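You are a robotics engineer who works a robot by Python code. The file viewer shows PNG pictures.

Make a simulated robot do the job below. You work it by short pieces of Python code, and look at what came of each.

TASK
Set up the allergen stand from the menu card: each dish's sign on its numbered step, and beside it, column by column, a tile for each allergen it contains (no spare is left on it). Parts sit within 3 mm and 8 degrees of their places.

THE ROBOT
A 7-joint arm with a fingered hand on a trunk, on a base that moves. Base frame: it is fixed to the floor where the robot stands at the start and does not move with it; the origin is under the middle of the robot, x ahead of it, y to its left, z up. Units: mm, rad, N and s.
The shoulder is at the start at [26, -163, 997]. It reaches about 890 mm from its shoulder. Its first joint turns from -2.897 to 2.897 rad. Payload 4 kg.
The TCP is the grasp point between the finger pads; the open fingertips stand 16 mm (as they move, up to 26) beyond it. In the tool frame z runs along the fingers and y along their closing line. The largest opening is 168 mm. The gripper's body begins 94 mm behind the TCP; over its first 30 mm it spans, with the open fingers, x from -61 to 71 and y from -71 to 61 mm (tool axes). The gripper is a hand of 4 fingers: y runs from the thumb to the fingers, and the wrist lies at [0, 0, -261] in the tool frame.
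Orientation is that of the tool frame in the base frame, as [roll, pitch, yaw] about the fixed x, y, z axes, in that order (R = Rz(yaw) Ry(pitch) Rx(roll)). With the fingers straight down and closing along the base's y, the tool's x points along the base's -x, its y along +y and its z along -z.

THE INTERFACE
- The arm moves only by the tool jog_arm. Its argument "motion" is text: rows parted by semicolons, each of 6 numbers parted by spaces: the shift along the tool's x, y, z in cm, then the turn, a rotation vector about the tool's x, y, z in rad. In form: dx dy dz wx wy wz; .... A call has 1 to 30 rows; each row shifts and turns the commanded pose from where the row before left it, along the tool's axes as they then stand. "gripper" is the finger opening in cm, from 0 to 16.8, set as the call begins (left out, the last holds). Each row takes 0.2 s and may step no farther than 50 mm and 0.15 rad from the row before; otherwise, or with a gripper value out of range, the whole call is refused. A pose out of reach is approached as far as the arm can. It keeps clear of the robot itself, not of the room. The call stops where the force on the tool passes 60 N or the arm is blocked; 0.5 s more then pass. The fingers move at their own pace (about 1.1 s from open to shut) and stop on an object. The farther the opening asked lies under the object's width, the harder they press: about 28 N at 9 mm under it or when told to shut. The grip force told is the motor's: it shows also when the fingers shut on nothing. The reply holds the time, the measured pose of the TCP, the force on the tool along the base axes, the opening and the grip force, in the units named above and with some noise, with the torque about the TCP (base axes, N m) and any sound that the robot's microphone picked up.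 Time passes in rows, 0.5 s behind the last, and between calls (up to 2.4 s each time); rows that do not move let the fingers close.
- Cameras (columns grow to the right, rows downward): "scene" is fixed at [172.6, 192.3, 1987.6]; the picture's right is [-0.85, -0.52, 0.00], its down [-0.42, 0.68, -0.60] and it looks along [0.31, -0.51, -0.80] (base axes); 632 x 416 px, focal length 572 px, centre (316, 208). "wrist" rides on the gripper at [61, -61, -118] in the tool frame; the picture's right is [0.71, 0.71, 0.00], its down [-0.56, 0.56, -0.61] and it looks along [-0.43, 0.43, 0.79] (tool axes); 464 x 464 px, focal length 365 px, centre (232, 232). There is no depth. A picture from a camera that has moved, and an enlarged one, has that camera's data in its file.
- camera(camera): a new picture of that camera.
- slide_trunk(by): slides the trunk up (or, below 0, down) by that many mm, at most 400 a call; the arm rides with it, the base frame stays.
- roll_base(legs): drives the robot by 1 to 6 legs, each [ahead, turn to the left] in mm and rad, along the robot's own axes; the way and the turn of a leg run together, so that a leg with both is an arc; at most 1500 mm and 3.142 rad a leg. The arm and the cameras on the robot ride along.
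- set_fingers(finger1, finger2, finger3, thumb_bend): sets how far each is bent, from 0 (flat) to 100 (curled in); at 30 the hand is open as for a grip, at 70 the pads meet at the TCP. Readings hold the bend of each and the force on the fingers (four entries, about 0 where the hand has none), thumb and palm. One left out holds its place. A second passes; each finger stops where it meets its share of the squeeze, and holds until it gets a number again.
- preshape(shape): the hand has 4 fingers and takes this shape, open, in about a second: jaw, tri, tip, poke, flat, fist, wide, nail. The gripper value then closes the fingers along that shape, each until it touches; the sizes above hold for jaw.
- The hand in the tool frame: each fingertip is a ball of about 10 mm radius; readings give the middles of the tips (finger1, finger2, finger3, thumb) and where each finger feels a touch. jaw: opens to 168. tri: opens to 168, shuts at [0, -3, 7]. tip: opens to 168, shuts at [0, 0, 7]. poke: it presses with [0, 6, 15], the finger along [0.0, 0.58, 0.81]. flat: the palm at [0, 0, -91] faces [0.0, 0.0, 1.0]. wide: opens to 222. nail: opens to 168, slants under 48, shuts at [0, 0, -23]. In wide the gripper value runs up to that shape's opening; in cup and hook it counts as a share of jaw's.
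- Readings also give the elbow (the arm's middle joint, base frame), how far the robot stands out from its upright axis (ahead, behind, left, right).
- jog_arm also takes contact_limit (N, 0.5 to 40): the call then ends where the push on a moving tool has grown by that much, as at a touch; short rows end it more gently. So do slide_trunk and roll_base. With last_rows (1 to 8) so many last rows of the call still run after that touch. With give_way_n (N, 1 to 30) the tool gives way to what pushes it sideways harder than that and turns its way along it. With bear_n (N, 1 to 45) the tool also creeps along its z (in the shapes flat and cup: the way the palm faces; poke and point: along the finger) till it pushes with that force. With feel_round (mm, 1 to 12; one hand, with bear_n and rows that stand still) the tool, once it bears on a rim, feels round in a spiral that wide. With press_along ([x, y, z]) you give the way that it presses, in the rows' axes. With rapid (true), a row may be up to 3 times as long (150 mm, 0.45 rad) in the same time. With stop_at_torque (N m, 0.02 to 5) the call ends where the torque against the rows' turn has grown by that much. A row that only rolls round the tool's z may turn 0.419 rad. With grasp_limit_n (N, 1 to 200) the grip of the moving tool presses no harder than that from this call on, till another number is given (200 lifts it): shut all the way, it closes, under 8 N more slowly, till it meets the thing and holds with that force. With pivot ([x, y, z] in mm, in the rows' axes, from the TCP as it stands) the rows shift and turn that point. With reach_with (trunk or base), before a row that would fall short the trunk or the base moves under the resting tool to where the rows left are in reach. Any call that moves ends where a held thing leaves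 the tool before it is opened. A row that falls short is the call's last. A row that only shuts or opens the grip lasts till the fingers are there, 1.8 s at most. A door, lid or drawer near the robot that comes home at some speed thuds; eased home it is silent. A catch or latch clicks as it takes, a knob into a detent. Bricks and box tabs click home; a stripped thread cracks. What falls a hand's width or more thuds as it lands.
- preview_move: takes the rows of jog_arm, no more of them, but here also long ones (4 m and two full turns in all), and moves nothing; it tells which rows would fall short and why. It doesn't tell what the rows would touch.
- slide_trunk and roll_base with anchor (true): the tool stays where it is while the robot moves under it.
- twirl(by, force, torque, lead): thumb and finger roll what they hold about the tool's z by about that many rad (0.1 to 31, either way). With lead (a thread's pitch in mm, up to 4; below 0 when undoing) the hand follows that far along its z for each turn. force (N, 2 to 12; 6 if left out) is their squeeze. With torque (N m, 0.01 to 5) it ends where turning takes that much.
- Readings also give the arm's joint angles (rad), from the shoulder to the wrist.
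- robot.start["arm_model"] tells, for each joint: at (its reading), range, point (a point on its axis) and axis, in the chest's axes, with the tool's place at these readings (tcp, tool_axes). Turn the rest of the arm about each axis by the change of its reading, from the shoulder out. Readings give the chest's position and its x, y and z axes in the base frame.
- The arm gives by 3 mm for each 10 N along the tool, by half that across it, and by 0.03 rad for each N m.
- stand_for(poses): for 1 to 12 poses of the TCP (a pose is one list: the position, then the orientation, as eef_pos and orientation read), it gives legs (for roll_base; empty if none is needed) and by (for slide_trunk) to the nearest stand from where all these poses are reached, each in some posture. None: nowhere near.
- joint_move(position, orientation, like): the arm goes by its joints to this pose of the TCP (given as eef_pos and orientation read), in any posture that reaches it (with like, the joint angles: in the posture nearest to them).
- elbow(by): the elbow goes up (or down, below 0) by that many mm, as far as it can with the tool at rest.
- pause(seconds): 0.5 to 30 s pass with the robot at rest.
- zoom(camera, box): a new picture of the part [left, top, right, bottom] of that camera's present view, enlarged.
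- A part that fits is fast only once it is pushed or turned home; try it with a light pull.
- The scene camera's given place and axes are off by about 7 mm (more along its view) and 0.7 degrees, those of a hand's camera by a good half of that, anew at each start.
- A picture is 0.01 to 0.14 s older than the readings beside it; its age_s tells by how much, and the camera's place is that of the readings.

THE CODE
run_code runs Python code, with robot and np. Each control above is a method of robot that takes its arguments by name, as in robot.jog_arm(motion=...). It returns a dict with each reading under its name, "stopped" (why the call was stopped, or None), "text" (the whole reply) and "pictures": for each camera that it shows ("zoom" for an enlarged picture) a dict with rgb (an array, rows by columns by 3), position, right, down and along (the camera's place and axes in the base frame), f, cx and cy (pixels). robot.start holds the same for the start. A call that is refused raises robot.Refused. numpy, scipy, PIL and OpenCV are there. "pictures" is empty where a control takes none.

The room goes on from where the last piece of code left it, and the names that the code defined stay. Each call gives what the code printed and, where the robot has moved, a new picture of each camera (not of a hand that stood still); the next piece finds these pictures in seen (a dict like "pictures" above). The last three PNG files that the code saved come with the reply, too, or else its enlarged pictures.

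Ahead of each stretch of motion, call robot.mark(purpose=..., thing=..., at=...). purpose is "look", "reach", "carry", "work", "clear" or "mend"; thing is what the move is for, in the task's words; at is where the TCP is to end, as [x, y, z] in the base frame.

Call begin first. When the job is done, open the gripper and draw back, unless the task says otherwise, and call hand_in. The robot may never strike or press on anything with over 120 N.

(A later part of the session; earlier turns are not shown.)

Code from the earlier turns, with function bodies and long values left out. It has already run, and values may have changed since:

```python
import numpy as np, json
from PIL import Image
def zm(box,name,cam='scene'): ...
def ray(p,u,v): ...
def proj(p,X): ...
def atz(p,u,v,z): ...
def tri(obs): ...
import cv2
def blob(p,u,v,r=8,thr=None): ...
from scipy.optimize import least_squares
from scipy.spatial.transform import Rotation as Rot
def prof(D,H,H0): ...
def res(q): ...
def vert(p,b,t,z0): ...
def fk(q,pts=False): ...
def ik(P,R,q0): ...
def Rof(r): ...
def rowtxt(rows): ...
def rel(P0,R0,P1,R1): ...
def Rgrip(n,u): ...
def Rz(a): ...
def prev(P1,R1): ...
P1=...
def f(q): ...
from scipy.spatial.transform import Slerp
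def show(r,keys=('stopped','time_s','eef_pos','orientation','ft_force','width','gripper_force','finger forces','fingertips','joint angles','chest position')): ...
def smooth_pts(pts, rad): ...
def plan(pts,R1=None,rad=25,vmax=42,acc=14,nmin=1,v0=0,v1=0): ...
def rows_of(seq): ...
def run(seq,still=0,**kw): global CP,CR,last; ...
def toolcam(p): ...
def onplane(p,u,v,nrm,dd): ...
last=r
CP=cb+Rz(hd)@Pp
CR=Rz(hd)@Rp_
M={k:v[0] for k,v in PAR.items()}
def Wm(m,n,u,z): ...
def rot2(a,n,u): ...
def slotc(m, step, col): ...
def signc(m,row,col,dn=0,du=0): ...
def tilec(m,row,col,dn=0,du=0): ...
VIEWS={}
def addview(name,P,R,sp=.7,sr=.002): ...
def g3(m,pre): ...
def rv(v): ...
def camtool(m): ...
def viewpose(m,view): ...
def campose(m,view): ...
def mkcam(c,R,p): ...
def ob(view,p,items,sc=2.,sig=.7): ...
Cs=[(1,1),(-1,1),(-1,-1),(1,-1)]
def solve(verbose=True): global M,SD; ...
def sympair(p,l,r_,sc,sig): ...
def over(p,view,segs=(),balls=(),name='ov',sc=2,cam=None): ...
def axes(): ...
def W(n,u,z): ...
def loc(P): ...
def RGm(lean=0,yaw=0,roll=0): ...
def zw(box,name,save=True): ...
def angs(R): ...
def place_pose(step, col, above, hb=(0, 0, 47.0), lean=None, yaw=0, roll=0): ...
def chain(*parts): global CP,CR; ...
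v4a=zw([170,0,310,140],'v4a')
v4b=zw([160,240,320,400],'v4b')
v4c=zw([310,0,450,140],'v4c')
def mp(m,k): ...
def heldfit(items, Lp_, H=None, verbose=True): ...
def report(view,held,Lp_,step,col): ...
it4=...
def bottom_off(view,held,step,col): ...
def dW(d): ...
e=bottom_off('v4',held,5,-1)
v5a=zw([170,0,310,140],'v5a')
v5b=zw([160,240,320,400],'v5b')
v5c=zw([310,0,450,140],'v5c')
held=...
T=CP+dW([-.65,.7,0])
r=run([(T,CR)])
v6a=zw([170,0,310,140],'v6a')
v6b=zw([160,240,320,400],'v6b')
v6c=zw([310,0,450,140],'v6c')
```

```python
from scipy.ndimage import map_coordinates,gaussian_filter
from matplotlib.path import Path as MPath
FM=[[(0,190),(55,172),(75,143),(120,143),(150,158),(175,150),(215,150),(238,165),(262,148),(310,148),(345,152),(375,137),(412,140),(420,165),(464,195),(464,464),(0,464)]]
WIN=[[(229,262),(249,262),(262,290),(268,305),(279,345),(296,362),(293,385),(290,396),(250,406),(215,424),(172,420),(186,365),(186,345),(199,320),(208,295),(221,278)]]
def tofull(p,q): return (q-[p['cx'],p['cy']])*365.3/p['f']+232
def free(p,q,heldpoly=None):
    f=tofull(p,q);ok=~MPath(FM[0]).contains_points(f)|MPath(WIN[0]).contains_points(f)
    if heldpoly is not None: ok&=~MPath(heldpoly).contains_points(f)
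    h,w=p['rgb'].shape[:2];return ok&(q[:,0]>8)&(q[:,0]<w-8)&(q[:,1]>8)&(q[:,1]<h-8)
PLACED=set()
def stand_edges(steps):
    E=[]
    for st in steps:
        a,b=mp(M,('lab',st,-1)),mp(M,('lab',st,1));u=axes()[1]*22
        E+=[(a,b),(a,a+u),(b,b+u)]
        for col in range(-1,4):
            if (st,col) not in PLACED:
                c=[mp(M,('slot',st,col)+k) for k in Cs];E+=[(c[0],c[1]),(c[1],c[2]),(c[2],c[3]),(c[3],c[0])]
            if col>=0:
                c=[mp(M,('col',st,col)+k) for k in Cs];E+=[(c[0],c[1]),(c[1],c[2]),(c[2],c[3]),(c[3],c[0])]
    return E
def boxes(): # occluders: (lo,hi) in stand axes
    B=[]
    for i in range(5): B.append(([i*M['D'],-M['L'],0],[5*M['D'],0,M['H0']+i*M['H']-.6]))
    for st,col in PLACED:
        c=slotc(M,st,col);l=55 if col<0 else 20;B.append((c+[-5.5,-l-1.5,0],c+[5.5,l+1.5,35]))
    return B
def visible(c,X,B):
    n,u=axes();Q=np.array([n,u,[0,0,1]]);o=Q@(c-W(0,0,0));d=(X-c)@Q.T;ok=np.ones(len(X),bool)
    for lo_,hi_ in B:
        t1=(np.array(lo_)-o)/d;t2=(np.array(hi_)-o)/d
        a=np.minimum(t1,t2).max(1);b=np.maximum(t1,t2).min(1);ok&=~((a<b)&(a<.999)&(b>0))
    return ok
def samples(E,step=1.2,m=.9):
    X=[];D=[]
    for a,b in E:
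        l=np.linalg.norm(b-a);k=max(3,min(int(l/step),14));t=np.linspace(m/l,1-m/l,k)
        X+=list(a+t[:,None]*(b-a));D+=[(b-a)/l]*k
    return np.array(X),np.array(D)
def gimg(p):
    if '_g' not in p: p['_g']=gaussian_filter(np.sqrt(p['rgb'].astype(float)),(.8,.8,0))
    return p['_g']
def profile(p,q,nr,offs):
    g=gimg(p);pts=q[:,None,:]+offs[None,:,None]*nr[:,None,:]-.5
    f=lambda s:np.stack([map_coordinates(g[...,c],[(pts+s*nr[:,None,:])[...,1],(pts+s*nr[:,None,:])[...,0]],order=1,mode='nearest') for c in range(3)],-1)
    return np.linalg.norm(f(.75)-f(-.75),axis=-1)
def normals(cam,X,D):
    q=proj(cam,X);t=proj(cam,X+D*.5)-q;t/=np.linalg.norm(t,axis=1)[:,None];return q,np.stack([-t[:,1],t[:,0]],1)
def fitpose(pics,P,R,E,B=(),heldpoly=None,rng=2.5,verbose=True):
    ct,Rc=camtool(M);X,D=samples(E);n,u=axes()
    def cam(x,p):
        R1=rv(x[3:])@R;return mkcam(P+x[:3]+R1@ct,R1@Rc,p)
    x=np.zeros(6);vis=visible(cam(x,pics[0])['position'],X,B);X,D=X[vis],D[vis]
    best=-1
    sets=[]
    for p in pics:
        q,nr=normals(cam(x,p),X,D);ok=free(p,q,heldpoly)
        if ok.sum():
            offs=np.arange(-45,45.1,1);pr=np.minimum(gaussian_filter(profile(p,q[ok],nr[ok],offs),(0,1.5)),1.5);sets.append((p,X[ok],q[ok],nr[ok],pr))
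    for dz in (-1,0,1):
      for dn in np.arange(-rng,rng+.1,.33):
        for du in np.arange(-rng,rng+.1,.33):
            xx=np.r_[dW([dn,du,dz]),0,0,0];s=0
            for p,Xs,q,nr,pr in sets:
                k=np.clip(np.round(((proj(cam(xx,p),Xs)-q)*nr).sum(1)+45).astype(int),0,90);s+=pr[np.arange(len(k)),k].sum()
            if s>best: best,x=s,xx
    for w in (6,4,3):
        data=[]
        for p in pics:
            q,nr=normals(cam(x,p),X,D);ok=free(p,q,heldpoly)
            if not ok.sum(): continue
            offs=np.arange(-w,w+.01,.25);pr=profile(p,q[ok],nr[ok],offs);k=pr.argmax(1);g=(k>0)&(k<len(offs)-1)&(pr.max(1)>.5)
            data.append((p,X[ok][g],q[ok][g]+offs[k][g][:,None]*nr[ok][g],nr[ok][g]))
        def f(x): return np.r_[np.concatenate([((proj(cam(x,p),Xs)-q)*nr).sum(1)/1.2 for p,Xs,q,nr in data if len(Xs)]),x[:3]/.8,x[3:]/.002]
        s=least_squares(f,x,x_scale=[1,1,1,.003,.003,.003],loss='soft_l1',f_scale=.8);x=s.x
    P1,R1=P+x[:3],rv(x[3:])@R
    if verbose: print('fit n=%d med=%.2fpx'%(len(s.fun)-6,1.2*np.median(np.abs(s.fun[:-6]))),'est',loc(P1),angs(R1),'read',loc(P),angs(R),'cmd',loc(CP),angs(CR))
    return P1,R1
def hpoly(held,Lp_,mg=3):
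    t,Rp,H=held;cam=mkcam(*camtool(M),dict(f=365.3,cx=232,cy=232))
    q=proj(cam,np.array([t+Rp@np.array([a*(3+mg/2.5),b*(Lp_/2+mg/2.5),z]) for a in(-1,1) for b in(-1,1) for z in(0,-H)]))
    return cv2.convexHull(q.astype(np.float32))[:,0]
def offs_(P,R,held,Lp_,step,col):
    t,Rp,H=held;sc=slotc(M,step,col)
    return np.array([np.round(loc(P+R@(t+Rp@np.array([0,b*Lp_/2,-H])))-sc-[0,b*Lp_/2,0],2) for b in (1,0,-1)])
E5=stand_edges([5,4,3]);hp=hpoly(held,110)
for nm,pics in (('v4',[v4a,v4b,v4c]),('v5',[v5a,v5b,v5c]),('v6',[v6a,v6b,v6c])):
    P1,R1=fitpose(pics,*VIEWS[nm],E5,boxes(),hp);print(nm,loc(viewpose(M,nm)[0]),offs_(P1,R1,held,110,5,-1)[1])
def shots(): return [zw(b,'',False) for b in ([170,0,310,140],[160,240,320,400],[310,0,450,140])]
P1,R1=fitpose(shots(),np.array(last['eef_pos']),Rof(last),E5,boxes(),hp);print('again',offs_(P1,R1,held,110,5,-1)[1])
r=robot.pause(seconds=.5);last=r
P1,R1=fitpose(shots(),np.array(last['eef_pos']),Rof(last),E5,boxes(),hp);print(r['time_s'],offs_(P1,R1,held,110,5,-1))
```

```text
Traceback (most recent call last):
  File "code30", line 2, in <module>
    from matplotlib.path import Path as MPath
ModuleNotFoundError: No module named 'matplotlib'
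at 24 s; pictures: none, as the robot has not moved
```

```python
from scipy.ndimage import map_coordinates,gaussian_filter
def inpoly(poly,f):
    c=np.array(poly,np.float32).reshape(-1,1,2);return np.array([cv2.pointPolygonTest(c,(float(a),float(b)),False)>=0 for a,b in f],bool)
FM=[(-9,190),(55,172),(75,143),(120,143),(150,158),(175,150),(215,150),(238,165),(262,148),(310,148),(345,152),(375,137),(412,140),(420,165),(474,195),(474,474),(-9,474)]
WIN=[(229,262),(249,262),(262,290),(268,305),(279,345),(296,362),(293,385),(290,396),(250,406),(215,424),(172,420),(186,365),(186,345),(199,320),(208,295),(221,278)]
def tofull(p,q): return (q-[p['cx'],p['cy']])*365.3/p['f']+232
def free(p,q,heldpoly=None):
    f=tofull(p,q);ok=~inpoly(FM,f)|inpoly(WIN,f)
    if heldpoly is not None: ok&=~inpoly(heldpoly,f)
    h,w=p['rgb'].shape[:2];return ok&(q[:,0]>8)&(q[:,0]<w-8)&(q[:,1]>8)&(q[:,1]<h-8)
PLACED=set()
def stand_edges(steps):
    E=[]
    for st in steps:
        a,b=mp(M,('lab',st,-1)),mp(M,('lab',st,1));u=axes()[1]*22
        E+=[(a,b),(a,a+u),(b,b+u)]
        for col in range(-1,4):
            if (st,col) not in PLACED:
                c=[mp(M,('slot',st,col)+k) for k in Cs];E+=[(c[0],c[1]),(c[1],c[2]),(c[2],c[3]),(c[3],c[0])]
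            if col>=0:
                c=[mp(M,('col',st,col)+k) for k in Cs];E+=[(c[0],c[1]),(c[1],c[2]),(c[2],c[3]),(c[3],c[0])]
    return E
def boxes(): # occluders: (lo,hi) in stand axes
    B=[]
    for i in range(5): B.append(([i*M['D'],-M['L'],0],[5*M['D'],0,M['H0']+i*M['H']-.6]))
    for st,col in PLACED:
        c=slotc(M,st,col);l=55 if col<0 else 20;B.append((c+[-5.5,-l-1.5,0],c+[5.5,l+1.5,35]))
    return B
def visible(c,X,B):
    n,u=axes();Q=np.array([n,u,[0,0,1]]);o=Q@(c-W(0,0,0));d=(X-c)@Q.T;ok=np.ones(len(X),bool)
    for lo_,hi_ in B:
        t1=(np.array(lo_)-o)/d;t2=(np.array(hi_)-o)/d
        a=np.minimum(t1,t2).max(1);b=np.maximum(t1,t2).min(1);ok&=~((a<b)&(a<.999)&(b>0))
    return ok
def samples(E,step=1.2,m=.9):
    X=[];D=[]
    for a,b in E:
        l=np.linalg.norm(b-a);k=max(3,min(int(l/step),14));t=np.linspace(m/l,1-m/l,k)
        X+=list(a+t[:,None]*(b-a));D+=[(b-a)/l]*k
    return np.array(X),np.array(D)
def gimg(p):
    if '_g' not in p: p['_g']=gaussian_filter(np.sqrt(p['rgb'].astype(float)),(.8,.8,0))
    return p['_g']
def profile(p,q,nr,offs):
    g=gimg(p);pts=q[:,None,:]+offs[None,:,None]*nr[:,None,:]-.5
    f=lambda s:np.stack([map_coordinates(g[...,c],[(pts+s*nr[:,None,:])[...,1],(pts+s*nr[:,None,:])[...,0]],order=1,mode='nearest') for c in range(3)],-1)
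    return np.linalg.norm(f(.75)-f(-.75),axis=-1)
def normals(cam,X,D):
    q=proj(cam,X);t=proj(cam,X+D*.5)-q;t/=np.linalg.norm(t,axis=1)[:,None];return q,np.stack([-t[:,1],t[:,0]],1)
def fitpose(pics,P,R,E,B=(),heldpoly=None,rng=2.5,verbose=True):
    ct,Rc=camtool(M);X,D=samples(E);n,u=axes()
    def cam(x,p):
        R1=rv(x[3:])@R;return mkcam(P+x[:3]+R1@ct,R1@Rc,p)
    x=np.zeros(6);vis=visible(cam(x,pics[0])['position'],X,B);X,D=X[vis],D[vis]
    best=-1
    sets=[]
    for p in pics:
        q,nr=normals(cam(x,p),X,D);ok=free(p,q,heldpoly)
        if ok.sum():
            offs=np.arange(-45,45.1,1);pr=np.minimum(gaussian_filter(profile(p,q[ok],nr[ok],offs),(0,1.5)),1.5);sets.append((p,X[ok],q[ok],nr[ok],pr))
    for dz in (-1,0,1):
      for dn in np.arange(-rng,rng+.1,.33):
        for du in np.arange(-rng,rng+.1,.33):
            xx=np.r_[dW([dn,du,dz]),0,0,0];s=0
            for p,Xs,q,nr,pr in sets:
                k=np.clip(np.round(((proj(cam(xx,p),Xs)-q)*nr).sum(1)+45).astype(int),0,90);s+=pr[np.arange(len(k)),k].sum()
            if s>best: best,x=s,xx
    for w in (6,4,3):
        data=[]
        for p in pics:
            q,nr=normals(cam(x,p),X,D);ok=free(p,q,heldpoly)
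            if not ok.sum(): continue
            offs=np.arange(-w,w+.01,.25);pr=profile(p,q[ok],nr[ok],offs);k=pr.argmax(1);g=(k>0)&(k<len(offs)-1)&(pr.max(1)>.5)
            data.append((p,X[ok][g],q[ok][g]+offs[k][g][:,None]*nr[ok][g],nr[ok][g]))
        def f(x): return np.r_[np.concatenate([((proj(cam(x,p),Xs)-q)*nr).sum(1)/1.2 for p,Xs,q,nr in data if len(Xs)]),x[:3]/.8,x[3:]/.002]
        s=least_squares(f,x,x_scale=[1,1,1,.003,.003,.003],loss='soft_l1',f_scale=.8);x=s.x
    P1,R1=P+x[:3],rv(x[3:])@R
    if verbose: print('fit n=%d med=%.2fpx'%(len(s.fun)-6,1.2*np.median(np.abs(s.fun[:-6]))),'est',loc(P1),angs(R1),'read',loc(P),angs(R),'cmd',loc(CP),angs(CR))
    return P1,R1
def hpoly(held,Lp_,mg=3):
    t,Rp,H=held;cam=mkcam(*camtool(M),dict(f=365.3,cx=232,cy=232))
    q=proj(cam,np.array([t+Rp@np.array([a*(3+mg/2.5),b*(Lp_/2+mg/2.5),z]) for a in(-1,1) for b in(-1,1) for z in(0,-H)]))
    return cv2.convexHull(q.astype(np.float32))[:,0]
def offs_(P,R,held,Lp_,step,col):
    t,Rp,H=held;sc=slotc(M,step,col)
    return np.array([np.round(loc(P+R@(t+Rp@np.array([0,b*Lp_/2,-H])))-sc-[0,b*Lp_/2,0],2) for b in (1,0,-1)])
E5=stand_edges([5,4,3]);hp=hpoly(held,110)
for nm,pics in (('v4',[v4a,v4b,v4c]),('v5',[v5a,v5b,v5c]),('v6',[v6a,v6b,v6c])):
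    P1,R1=fitpose(pics,*VIEWS[nm],E5,boxes(),hp);print(nm,loc(viewpose(M,nm)[0]),offs_(P1,R1,held,110,5,-1)[1])
def shots(): return [zw(b,'',False) for b in ([170,0,310,140],[160,240,320,400],[310,0,450,140])]
P1,R1=fitpose(shots(),np.array(last['eef_pos']),Rof(last),E5,boxes(),hp);print('again',offs_(P1,R1,held,110,5,-1)[1])
r=robot.pause(seconds=.5);last=r
P1,R1=fitpose(shots(),np.array(last['eef_pos']),Rof(last),E5,boxes(),hp);print(r['time_s'],offs_(P1,R1,held,110,5,-1))
```

```text
fit n=308 med=0.20px est [ 13.77 -87.04  90.13] [ 0.0488 -0.0019  0.0006] read [ 13.92 -87.52  89.96] [ 0.0499 -0.0032  0.0005] cmd [ 16.38 -91.97  83.31] [ 0.05   -0.0001 -0.0027]
v4 [ 13.73 -87.05  90.16] [-1.25  3.7   9.7 ]
fit n=282 med=0.19px est [ 15.71 -91.52  81.73] [ 0.0495 -0.0011  0.0008] read [ 15.24 -91.4   81.96] [ 0.0499 -0.0004  0.0005] cmd [ 16.38 -91.97  83.31] [ 0.05   -0.0001 -0.0027]
v5 [ 15.72 -91.52  81.72] [ 0.72 -0.75  1.3 ]
fit n=271 med=0.21px est [ 14.12 -90.16  81.68] [ 0.0495 -0.0012  0.0008] read [ 15.36 -89.88  82.16] [ 0.0499 -0.0004  0.0005] cmd [ 16.38 -91.97  83.31] [ 0.05   -0.0001 -0.0027]
v6 [ 15.36 -89.88  82.16] [-0.87  0.6   1.25]
fit n=271 med=0.20px est [ 14.12 -90.16  81.67] [ 0.0495 -0.0013  0.0008] read [ 15.36 -89.88  82.16] [ 0.0499 -0.0004  0.0005] cmd [ 16.38 -91.97  83.31] [ 0.05   -0.0001 -0.0027]
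again [-0.86  0.6   1.24]
fit n=271 med=0.05px est [ 14.14 -90.14  81.69] [ 0.0495 -0.0012  0.0009] read [ 15.46 -89.85  82.16] [ 0.0499 -0.0004  0.0005] cmd [ 16.38 -91.97  83.31] [ 0.05   -0.0001 -0.0027]
24.1 [[-1.    0.62  1.96]
 [-0.84  0.63  1.26]
 [-0.69  0.63  0.56]]
at 24 s; pictures: scene, wrist, 139_zoom.png, 140_zoom.png, 141_zoom.png
```

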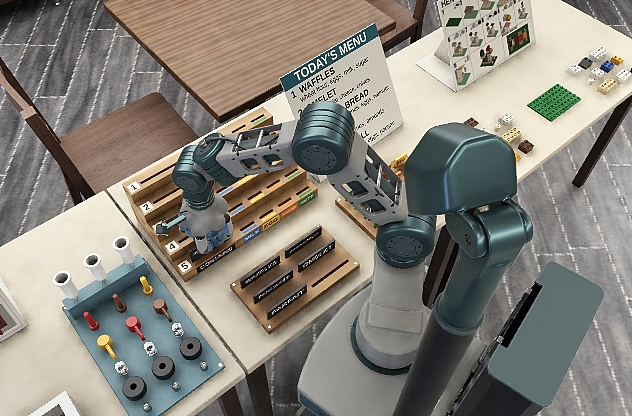

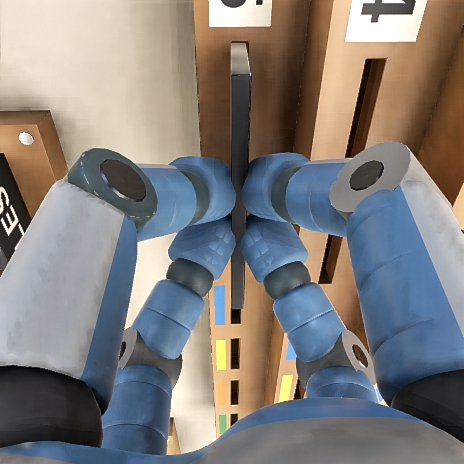

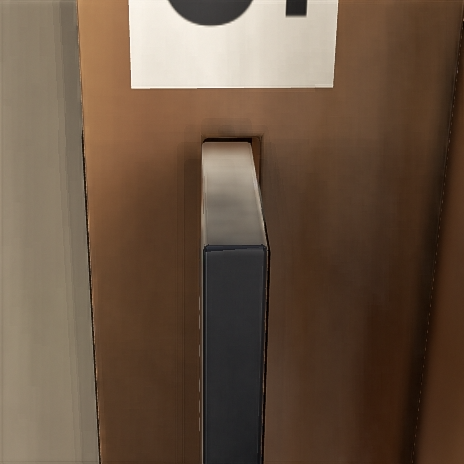

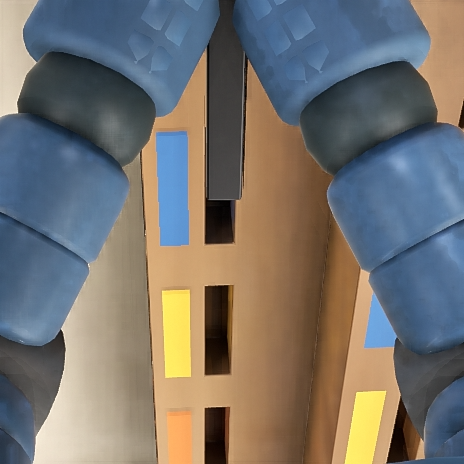

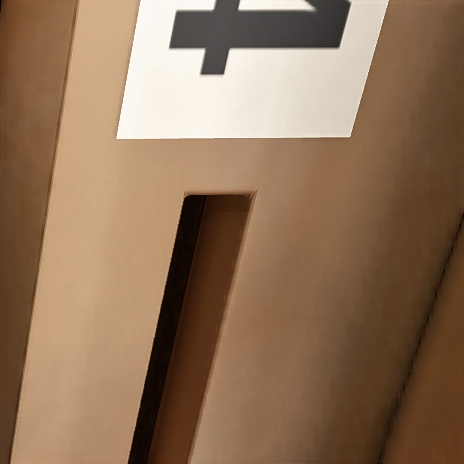

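```python
def measure(E,held,Lp_,step,col,bx=None):
    global P1,R1,pics
    pics=[zw(b,'',False) for b in (bx or ([170,0,310,140],[160,240,320,400],[310,0,450,140]))]
    P1,R1=fitpose(pics,np.array(last['eef_pos']),Rof(last),E,boxes(),hpoly(held,Lp_))
    o=offs_(P1,R1,held,Lp_,step,col);print('t',last['time_s'],'F',last['ft_force'],'offs',o.tolist());return o
print(last['joint angles'],last['chest position'])
r=run([(CP+dW([.35,-.25,0]),CR)]);print(r['joint angles'],r['chest position'])
o=measure(E5,held,110,5,-1)
Image.fromarray(pics[0]['rgb']).save('a.png')
```

```text
[1.103, -1.56, 0.553, 1.646, 0.051, 0.904, 1.438] [220.4, -289.6, 1078.8]
[1.103, -1.559, 0.555, 1.646, 0.051, 0.904, 1.436] [220.4, -289.6, 1078.8]
fit n=264 med=0.18px est [ 14.99 -90.78  81.48] [ 0.0496 -0.0011  0.0009] read [ 15.71 -90.61  81.16] [ 0.0499 -0.0004  0.0005] cmd [ 16.73 -92.22  83.31] [ 0.05   -0.0001 -0.0027]
t 24.9 F [-0.7, 0.6, -0.7] offs [[-0.15, -0.01, 1.75], [0.01, -0.01, 1.05], [0.17, 0.0, 0.35]]
at 25 s; pictures: scene, wrist, a.png
```

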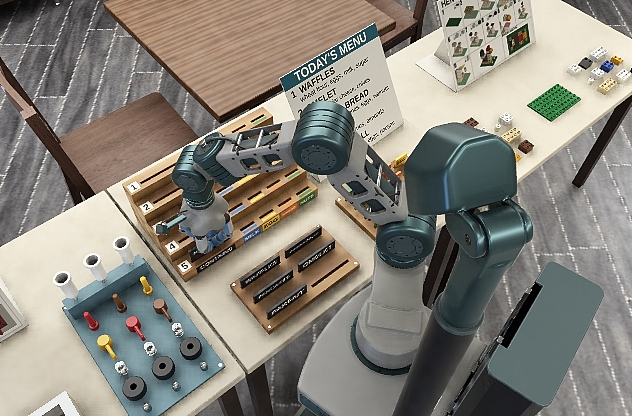

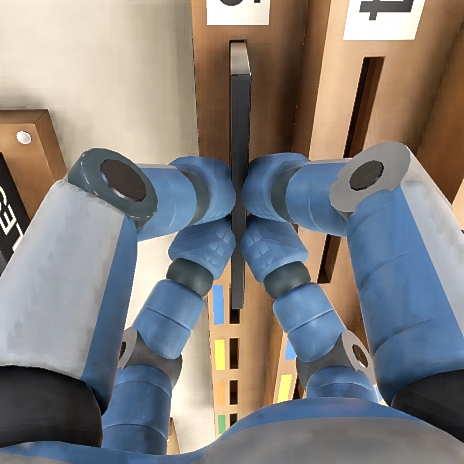

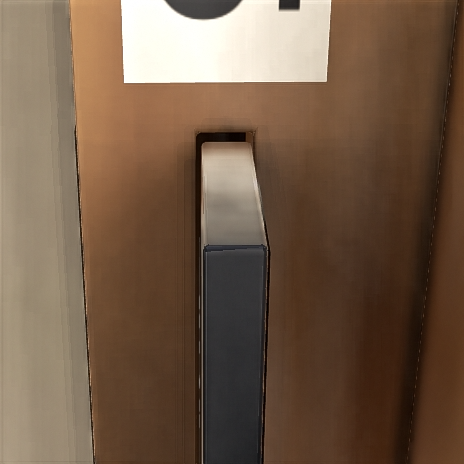

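```python
T=CP+dW([.1,0,-14.5])
seq=[(CP+(T-CP)*t,CR) for t in (.15,.4,.65,.85,1)]
P_before=CP.copy()
r=run(seq,contact_limit=4);print(r['text'])
o=measure(E5,held,110,5,-1)
Image.fromarray(pics[0]['rgb']).resize((928,928),Image.LANCZOS).save('a.png')
z=zm([170,205,260,280],'sc')
```

```text
time_s: 26.4
eef_pos: [745.6, -306.8, 868.6]
orientation: [3.106, -0.035, 0.459]
ft_force: [0.1, 0.6, 1.4]
torque: [0.0, -0.01, -0.02]
width: 10.6
gripper_force: 12.3
shape: jaw
bend: [68.0, 68.0, 69.0, 68.0]
finger forces: [11.0, 12.9, 13.5, 0.0, 11.0, 0.0]
fingertips: [[14.8, 0.3, 4.9], [0.2, 14.7, 6.3], [-12.7, 0.0, 5.9], [-0.1, -12.9, 6.4]]
touch: [[10.1, -5.1, 4.8], [-5.4, 10.0, 5.6], [-8.0, 3.5, 6.5], [4.7, -8.0, 6.1]]
joint angles: [1.103, -1.557, 0.578, 1.658, 0.049, 0.867, 1.438]
elbow: [501.2, -388.3, 1278.9]
joints allow a turn about the tool's z of: [1.571, -4.363]
trunk travel left (down, up): [-561.0, 29.0]
robot x, y, heading: [219.7, -288.3, -0.087]
stands out: [588.0, 262.0, 267.0, 267.0]
chest position: [220.3, -289.6, 1078.8]
chest axes: [[0.9959, -0.0907, 0.0001], [0.0907, 0.9959, 0.0], [0.0, 0.0, 1.0]]
fit n=233 med=0.21px est [ 14.81 -91.21  68.4 ] [ 0.0497 -0.0015  0.0008] read [ 14.36 -91.6   68.16] [ 0.0499 -0.0004  0.0005] cmd [ 16.83 -92.22  68.81] [ 0.05   -0.0001 -0.0027]
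t 26.4 F [0.1, 0.6, 1.4] offs [[-0.32, -0.46, -11.34], [-0.17, -0.46, -12.03], [-0.02, -0.45, -12.71]]
sc (416, 632, 3) {'position': array([ 172.6,  192.3, 1987.6]), 'right': array([-0.8541, -0.5202,  0.    ]), 'down': array([-0.4167,  0.6842, -0.5985]), 'along': array([ 0.3113, -0.5112, -0.8011]), 'f': 3169.8, 'cx': 876.2, 'cy': 16.6, 'age_s': 0.067}
at 26 s; pictures: scene, wrist, a.png, sc.png
```

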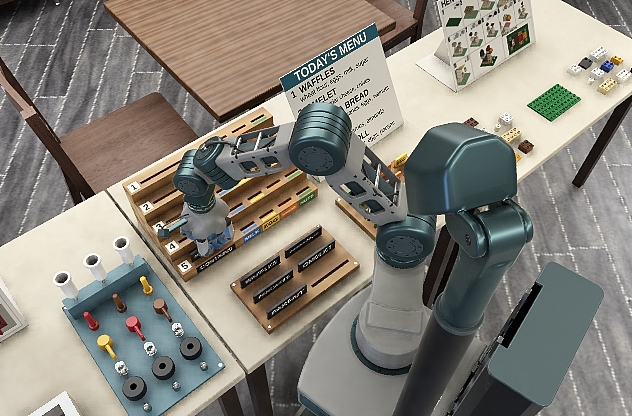

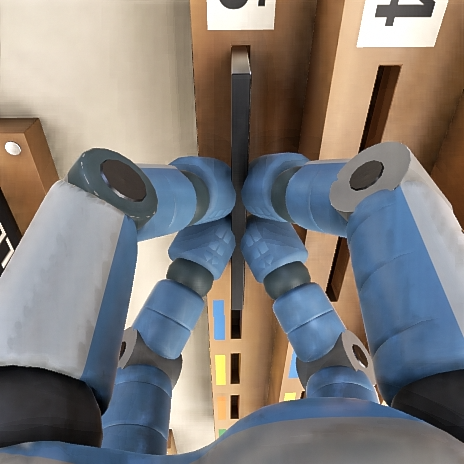

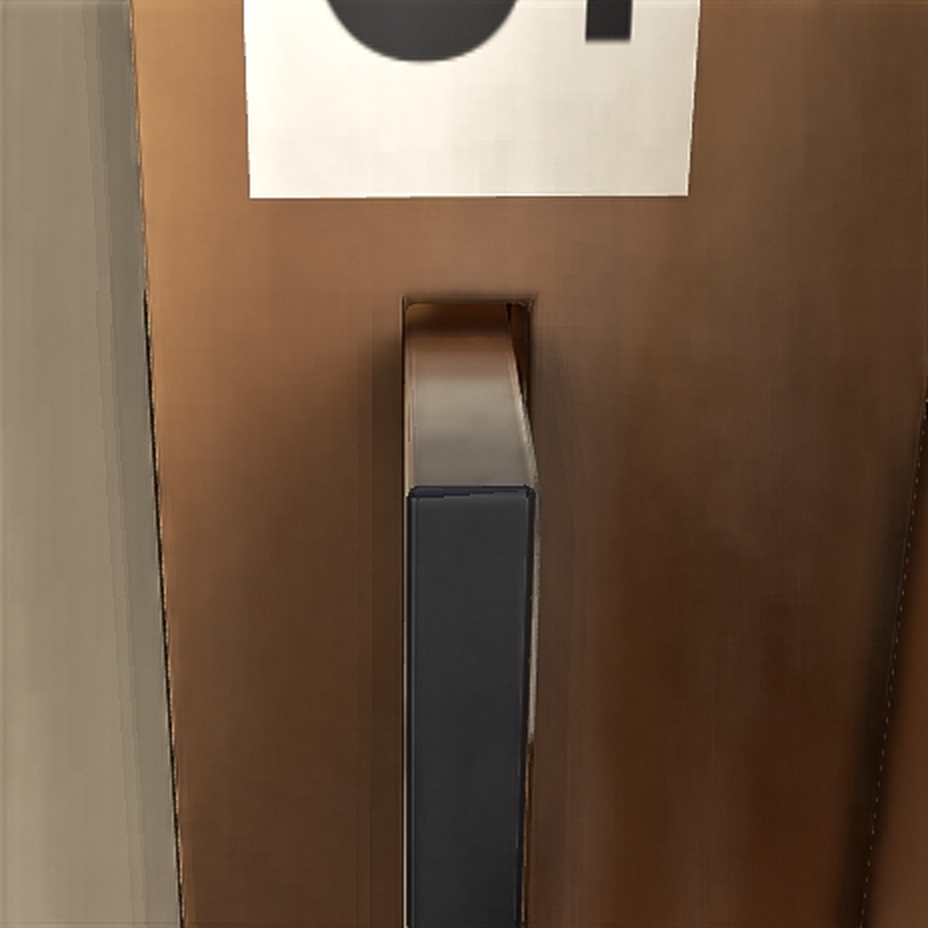

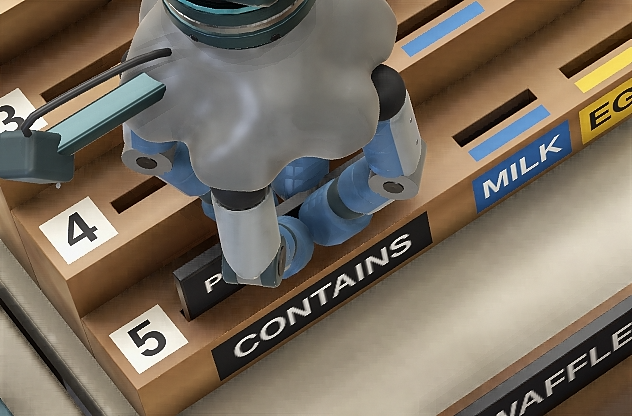

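```python
PLACED.add((5,-1))
SIGNS={(r_,c_) for r_ in range(3) for c_ in range(2)}-{(0,1)}
TILES={(r_,c_) for r_ in range(5) for c_ in range(4)}
def rack_edges():
    E=[];B=[]
    for S,nr,nc,k,ks,cf,l in ((SIGNS,3,2,'sign','sslot',signc,55),(TILES,5,4,'tile','tslot',tilec,20)):
        for r_ in range(nr):
            for c_ in range(nc):
                s=[mp(M,(ks,r_,c_)+q) for q in Cs]
                if (r_,c_) in S:
                    c=[mp(M,(k,r_,c_)+q) for q in Cs];E+=[(c[0],c[1]),(c[1],c[2]),(c[2],c[3]),(c[3],c[0]),(s[0],s[1])]
                    m=cf(M,r_,c_);B.append((m+[-2.8,-l+.2,-33],m+[2.8,l-.2,-.3]))
                else: E+=[(s[0],s[1]),(s[1],s[2]),(s[2],s[3]),(s[3],s[0])]
    return E,B
FM=[(-9,180),(35,160),(50,130),(110,130),(140,147),(160,140),(200,140),(222,155),(238,190),(252,155),(275,138),(320,138),(350,146),(375,128),(430,128),(440,160),(474,180),(474,474),(-9,474)]
WIN=[(229,262),(249,262),(262,290),(268,305),(279,345),(296,362),(293,385),(290,396),(250,406),(215,424),(172,420),(186,365),(186,345),(199,320),(208,295),(221,278)]
EOFF=np.array([-2.0,.8,-1.2])
GZ=1.0 # TCP above the part's top at the grip
def leave_to(c,thing,zclear,hover=22):
    Pg=W(c[0],c[1],c[2]+GZ)-dW(EOFF)
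    robot.mark(purpose='clear',thing=CUR,at=[float(v) for v in CP+[0,0,16]])
    up=CP-CR[:,2]*16
    run(plan([up],acc=9),**{})if False else None
    return Pg
CUR='PECAN ROLL sign'
def release_go(c,thing,hover=22,via=None):
    global CUR
    Pg=W(c[0],c[1],c[2]+GZ)-dW(EOFF);Ph=Pg+[0,0,hover]
    l=loc(CP);top=W(l[0]-4,l[1],l[2]+36)
    pts=[top]+(via or [])+[np.r_[Ph[:2],max(Ph[2]+22,0)],Ph]
    seq=[(CP,CR)]+chain(([CP-CR[:,2]*14],None,dict(acc=7,v1=10)),(pts,RGm(),dict(v0=12,rad=[20]+[60]*len(via or [])+[35])))
    t=robot.preview_move(motion=rowtxt(rows_of(seq)))['text'].split('\n')[0]
    assert t.startswith('every'),t
    robot.mark(purpose='reach',thing=thing,at=[float(v) for v in Pg]);CUR=thing
    return run(seq,gripper=2.1)
def look_rack(bx=([150,0,330,180],[160,240,320,400],[300,0,464,164],[20,0,184,164])):
    global P1,R1,pics
    pics=[zw(b,'',False) for b in bx];E,B=rack_edges()
    P1,R1=fitpose(pics,np.array(last['eef_pos']),Rof(last),E,B);return P1,R1
def overlay(p,P,R,E,name,extra=()):
    ct,Rc=camtool(M);over(p,None,segs=list(E)+list(extra),name=name,cam=mkcam(P+R@ct,R@Rc,p))
TG=tilec(M,4,1)
r=release_go(TG,'MILK tile');show(r,('time_s','ft_force','width','joint angles'))
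look_rack();print('target',TG)
overlay(pics[0],P1,R1,rack_edges()[0],'a');overlay(pics[1],P1,R1,rack_edges()[0],'b')
z=zm([170,205,260,280],'sc')
```

```text
{'time_s': 30.7, 'ft_force': [0.3, 0.0, -0.7], 'width': 21.3, 'joint angles': [1.751, -1.182, 0.412, 1.887, -0.002, 0.845, 0.454]}
fit n=170 med=0.73px est [ -66.31 -518.78   75.3 ] [-0.0017  0.0014  0.0015] read [ -66.69 -519.52   74.66] [-0.0004  0.0018  0.0041] cmd [ -66.46 -519.96   76.88] [-0. -0.  0.]
target [ -68.45944667 -519.15938909   52.67896518]
sc (416, 632, 3) {'position': array([ 172.6,  192.3, 1987.6]), 'right': array([-0.8541, -0.5202,  0.    ]), 'down': array([-0.4167,  0.6842, -0.5985]), 'along': array([ 0.3113, -0.5112, -0.8011]), 'f': 3169.8, 'cx': 876.2, 'cy': 16.6, 'age_s': 0.093}
at 31 s; pictures: scene, wrist, a.png, b.png, sc.png
```

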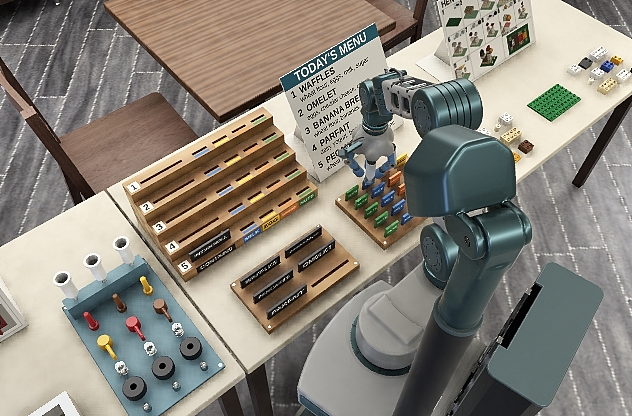

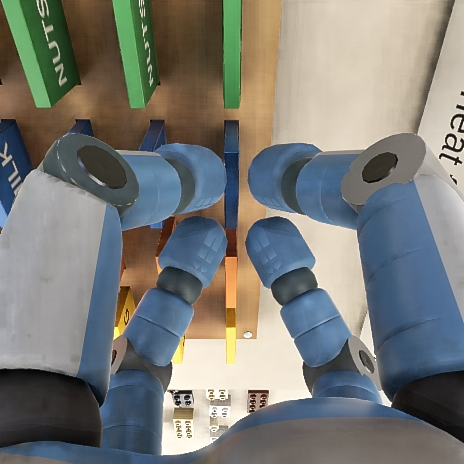

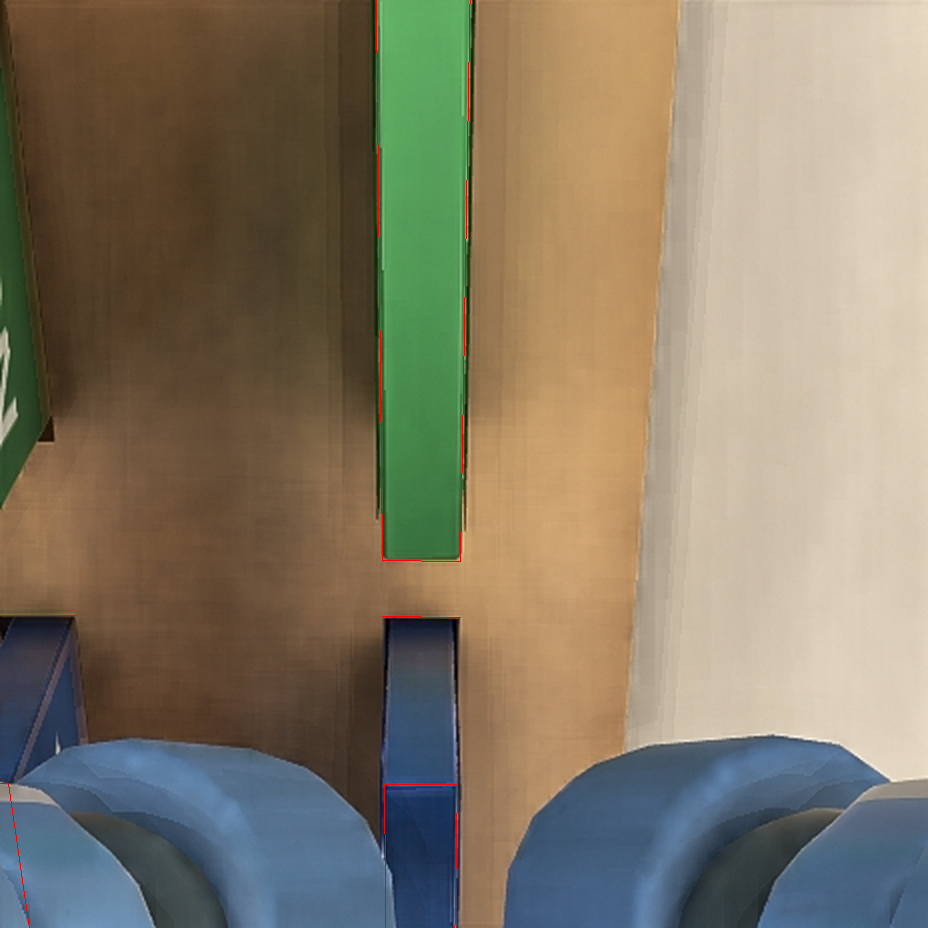

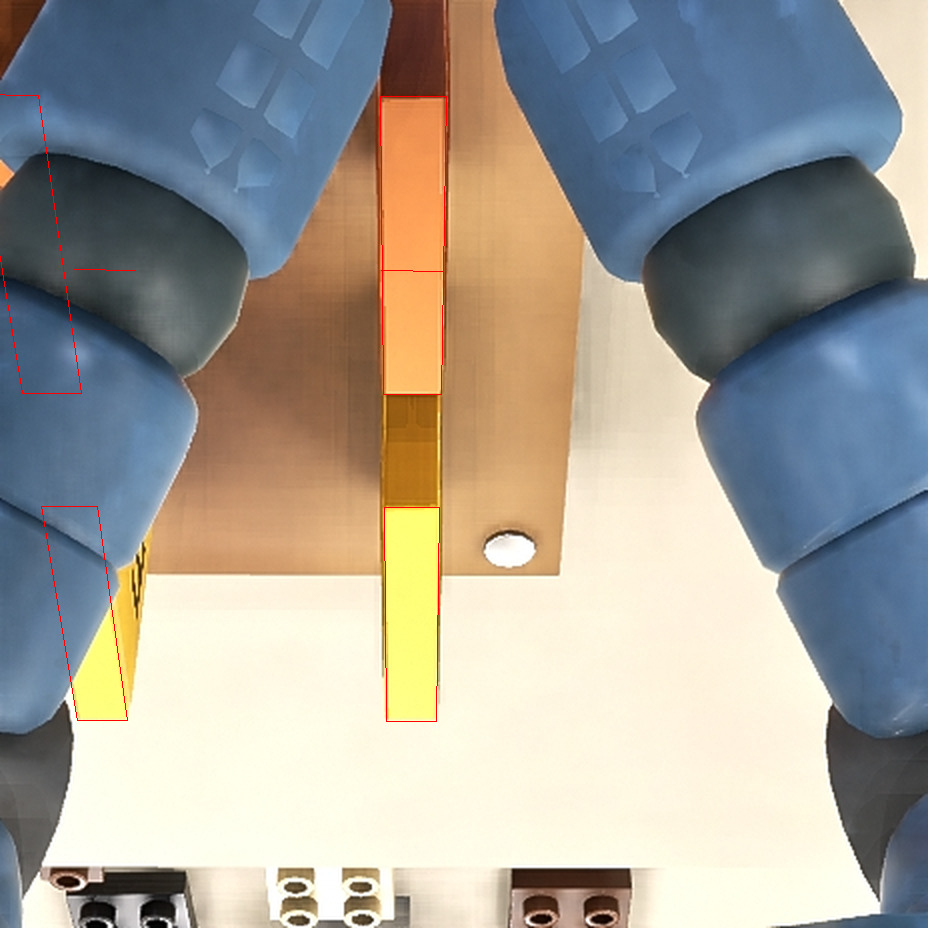

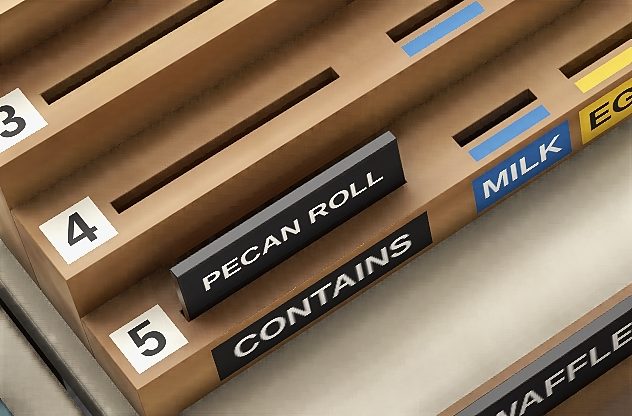

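```python
NOFF=.8
def ease(T,R=None,fr=(.15,.5,.82,.95,.99,1),lat=None):
    R=CR if R is None else R;d=T-CP;sl=Slerp([0,1],Rot.from_matrix([CR,R]))
    lat=lat or fr
    return [(CP+np.r_[d[:2]*b,d[2]*a],sl(b).as_matrix()) for a,b in zip(fr,lat)]
def go_grip(c,w=2.8):
    want=W(c[0]-NOFF,c[1],c[2]+GZ);e0=loc(P1)-loc(CP)
    r=run(ease(CP+want-P1,lat=(.4,.8,1,1,1,1)),gripper=w)
    look_rack();print('err',np.round(loc(P1)-loc(want),2),'est-cmd before',np.round(e0,2),'after',np.round(loc(P1)-loc(CP),2),'F',r['ft_force'],r['finger forces'])
    return loc(P1)-loc(want)
e=go_grip(TG)
if np.abs(e).max()<1.5:
    r=run([],still=1,gripper=0,grasp_limit_n=12);print({k:r.get(k) for k in('width','finger forces','fingertips','touch','ft_force')})
    a=zw([160,90,320,250],'a')
```

```text
fit n=160 med=0.94px est [ -69.38 -520.74   53.7 ] [-0.0012 -0.0015  0.0016] read [ -70.35 -520.55   53.96] [0.001  0.0004 0.0041] cmd [ -69.41 -520.33   55.26] [-0. -0.  0.]
err [-0.12 -1.58  0.02] est-cmd before [ 0.15  1.18 -1.58] after [ 0.03 -0.41 -1.56] F [-1.0, 0.3, -0.1] [0.0, 0.0, 0.0, 0.0, 0.0, 0.0]
at 32 s; pictures: scene, wrist, 164_zoom.png, 165_zoom.png, 166_zoom.png
```

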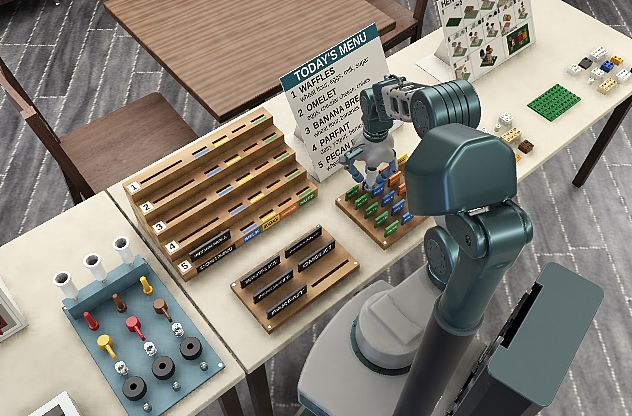

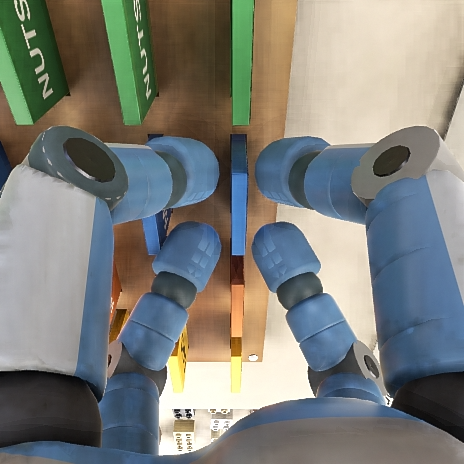

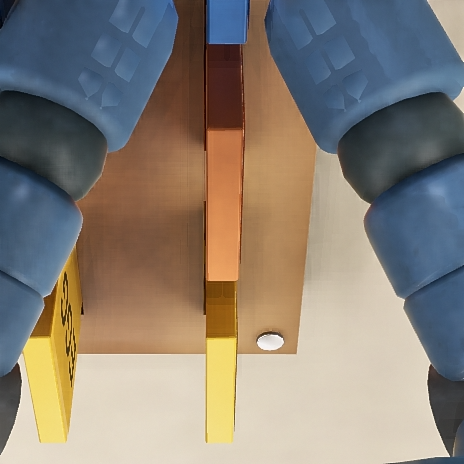

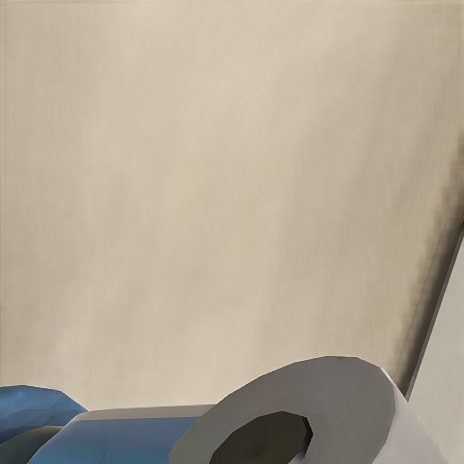

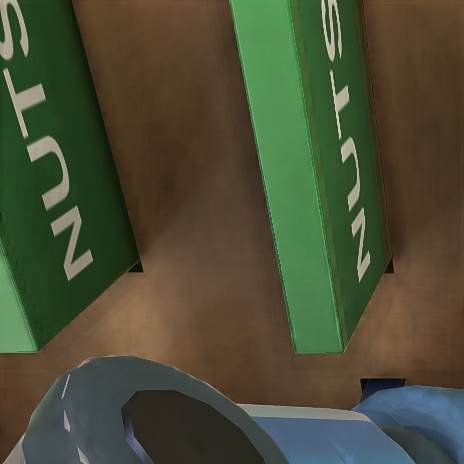

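```python
r=run([],still=1,gripper=0,grasp_limit_n=12);print({k:r.get(k) for k in('width','finger forces','fingertips','touch','ft_force')})
a=zw([160,110,320,270],'a')
```

```text
{'width': 13.7, 'finger forces': [11.0, 9.1, 10.5, 0.0, 9.6, 0.1], 'fingertips': [[14.3, 0.4, 5.2], [0.3, 14.5, 6.1], [-13.0, -0.4, 6.6], [0.0, -14.5, 4.8]], 'touch': [[8.9, -3.8, 6.1], [-5.1, 9.0, 6.0], [-7.6, 5.6, 5.7], [4.3, -9.0, 4.9]], 'ft_force': [0.2, -0.1, 0.0]}
at 34 s; pictures: scene, wrist, a.png
```

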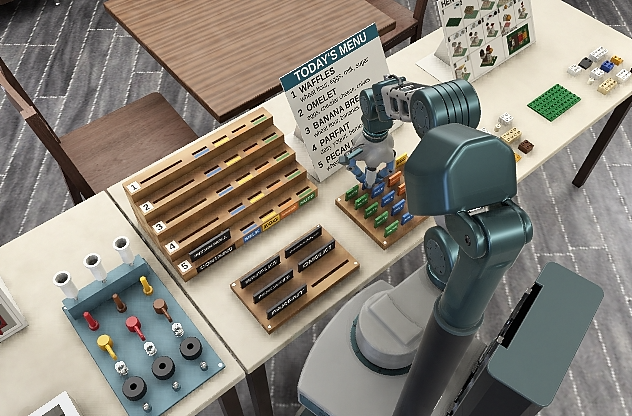

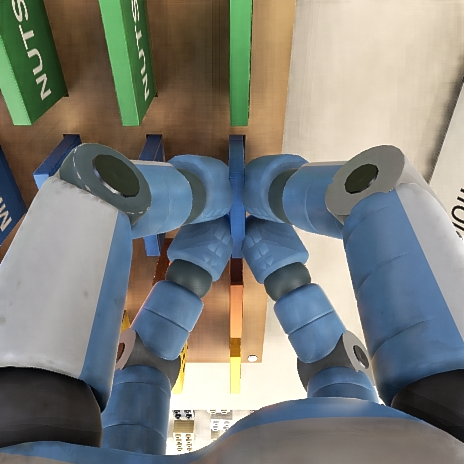

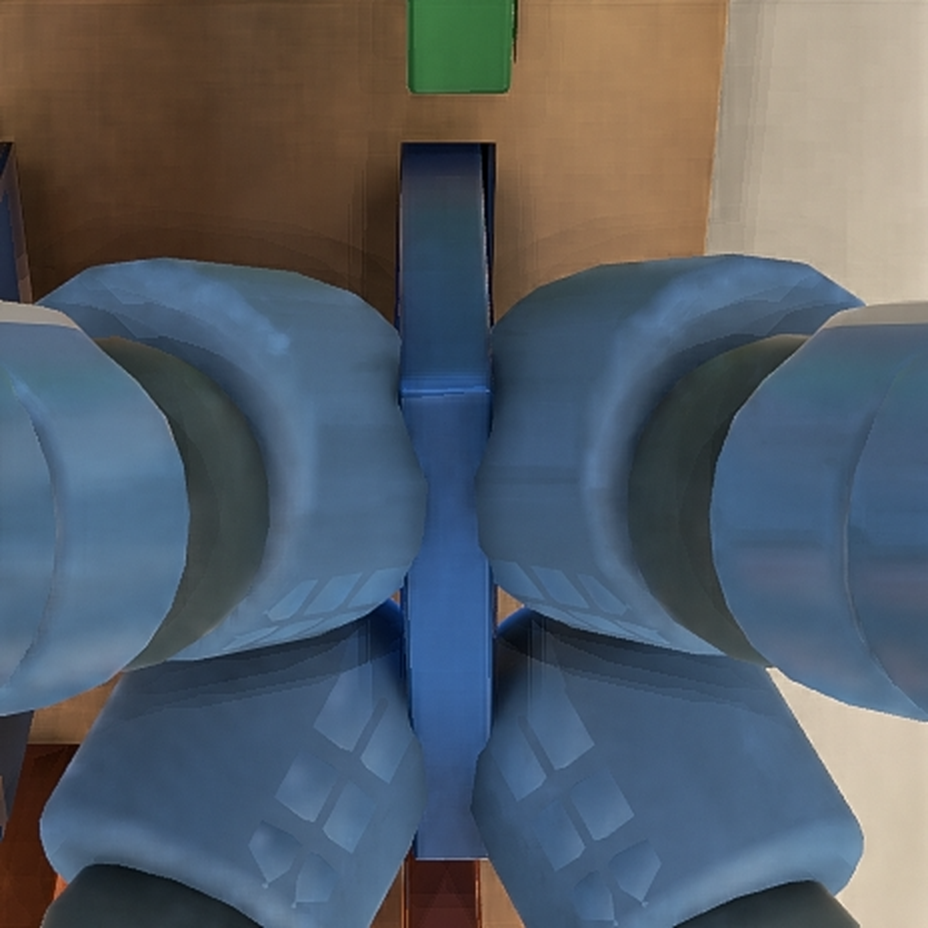

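```python
EPL=np.array([-1.6,1.3,-1.5])
def carry(step,col,hb=(0.3,0,45.6),above=5,via=None,zc=None,close=False,lean=None):
    Ph,Rh=place_pose(step,col,above,hb,lean);Ph=Ph-dW(EPL)
    robot.mark(purpose='carry',thing=CUR,at=[float(v) for v in place_pose(step,col,-12,hb,lean)[0]])
    z1=M['ZT']+(zc or 116);z2=max(z1,Ph[2]+26)
    pts=[np.r_[CP[:2],z1]]+(via or [])+[np.r_[Ph[:2],z2],Ph+[0,0,1.5]]
    seq=chain(([CP+[0,0,16]],None,dict(acc=7,v1=10)),(pts,Rh,dict(v0=12,rad=[14]+[70]*len(via or [])+[24])))+[(Ph+[0,0,.2],Rh),(Ph,Rh)]
    if close: seq=[(CP,CR)]+seq
    t=robot.preview_move(motion=rowtxt(rows_of(seq)))['text'].split('\n')[0]
    assert t.startswith('every'),t
    r=run(seq,**(dict(gripper=0,grasp_limit_n=12) if close else {}));print(len(seq),{k:r.get(k) for k in('time_s','width','finger forces','ft_force','joint angles')});return r
TILES.discard((4,1))
r=carry(5,0,hb=(0,1.6,45.6))
ta=zw([190,85,290,185],'ta');tb=zw([190,195,290,295],'tb')
```

```text
16 {'time_s': 37.3, 'width': 13.8, 'finger forces': [11.6, 10.7, 12.1, 0.1, 10.3, 0.1], 'ft_force': [0.5, -0.1, -0.8], 'joint angles': [1.297, -1.534, 0.464, 1.784, 0.035, 0.85, 1.237]}
at 37 s; pictures: scene, wrist, ta.png, tb.png
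```

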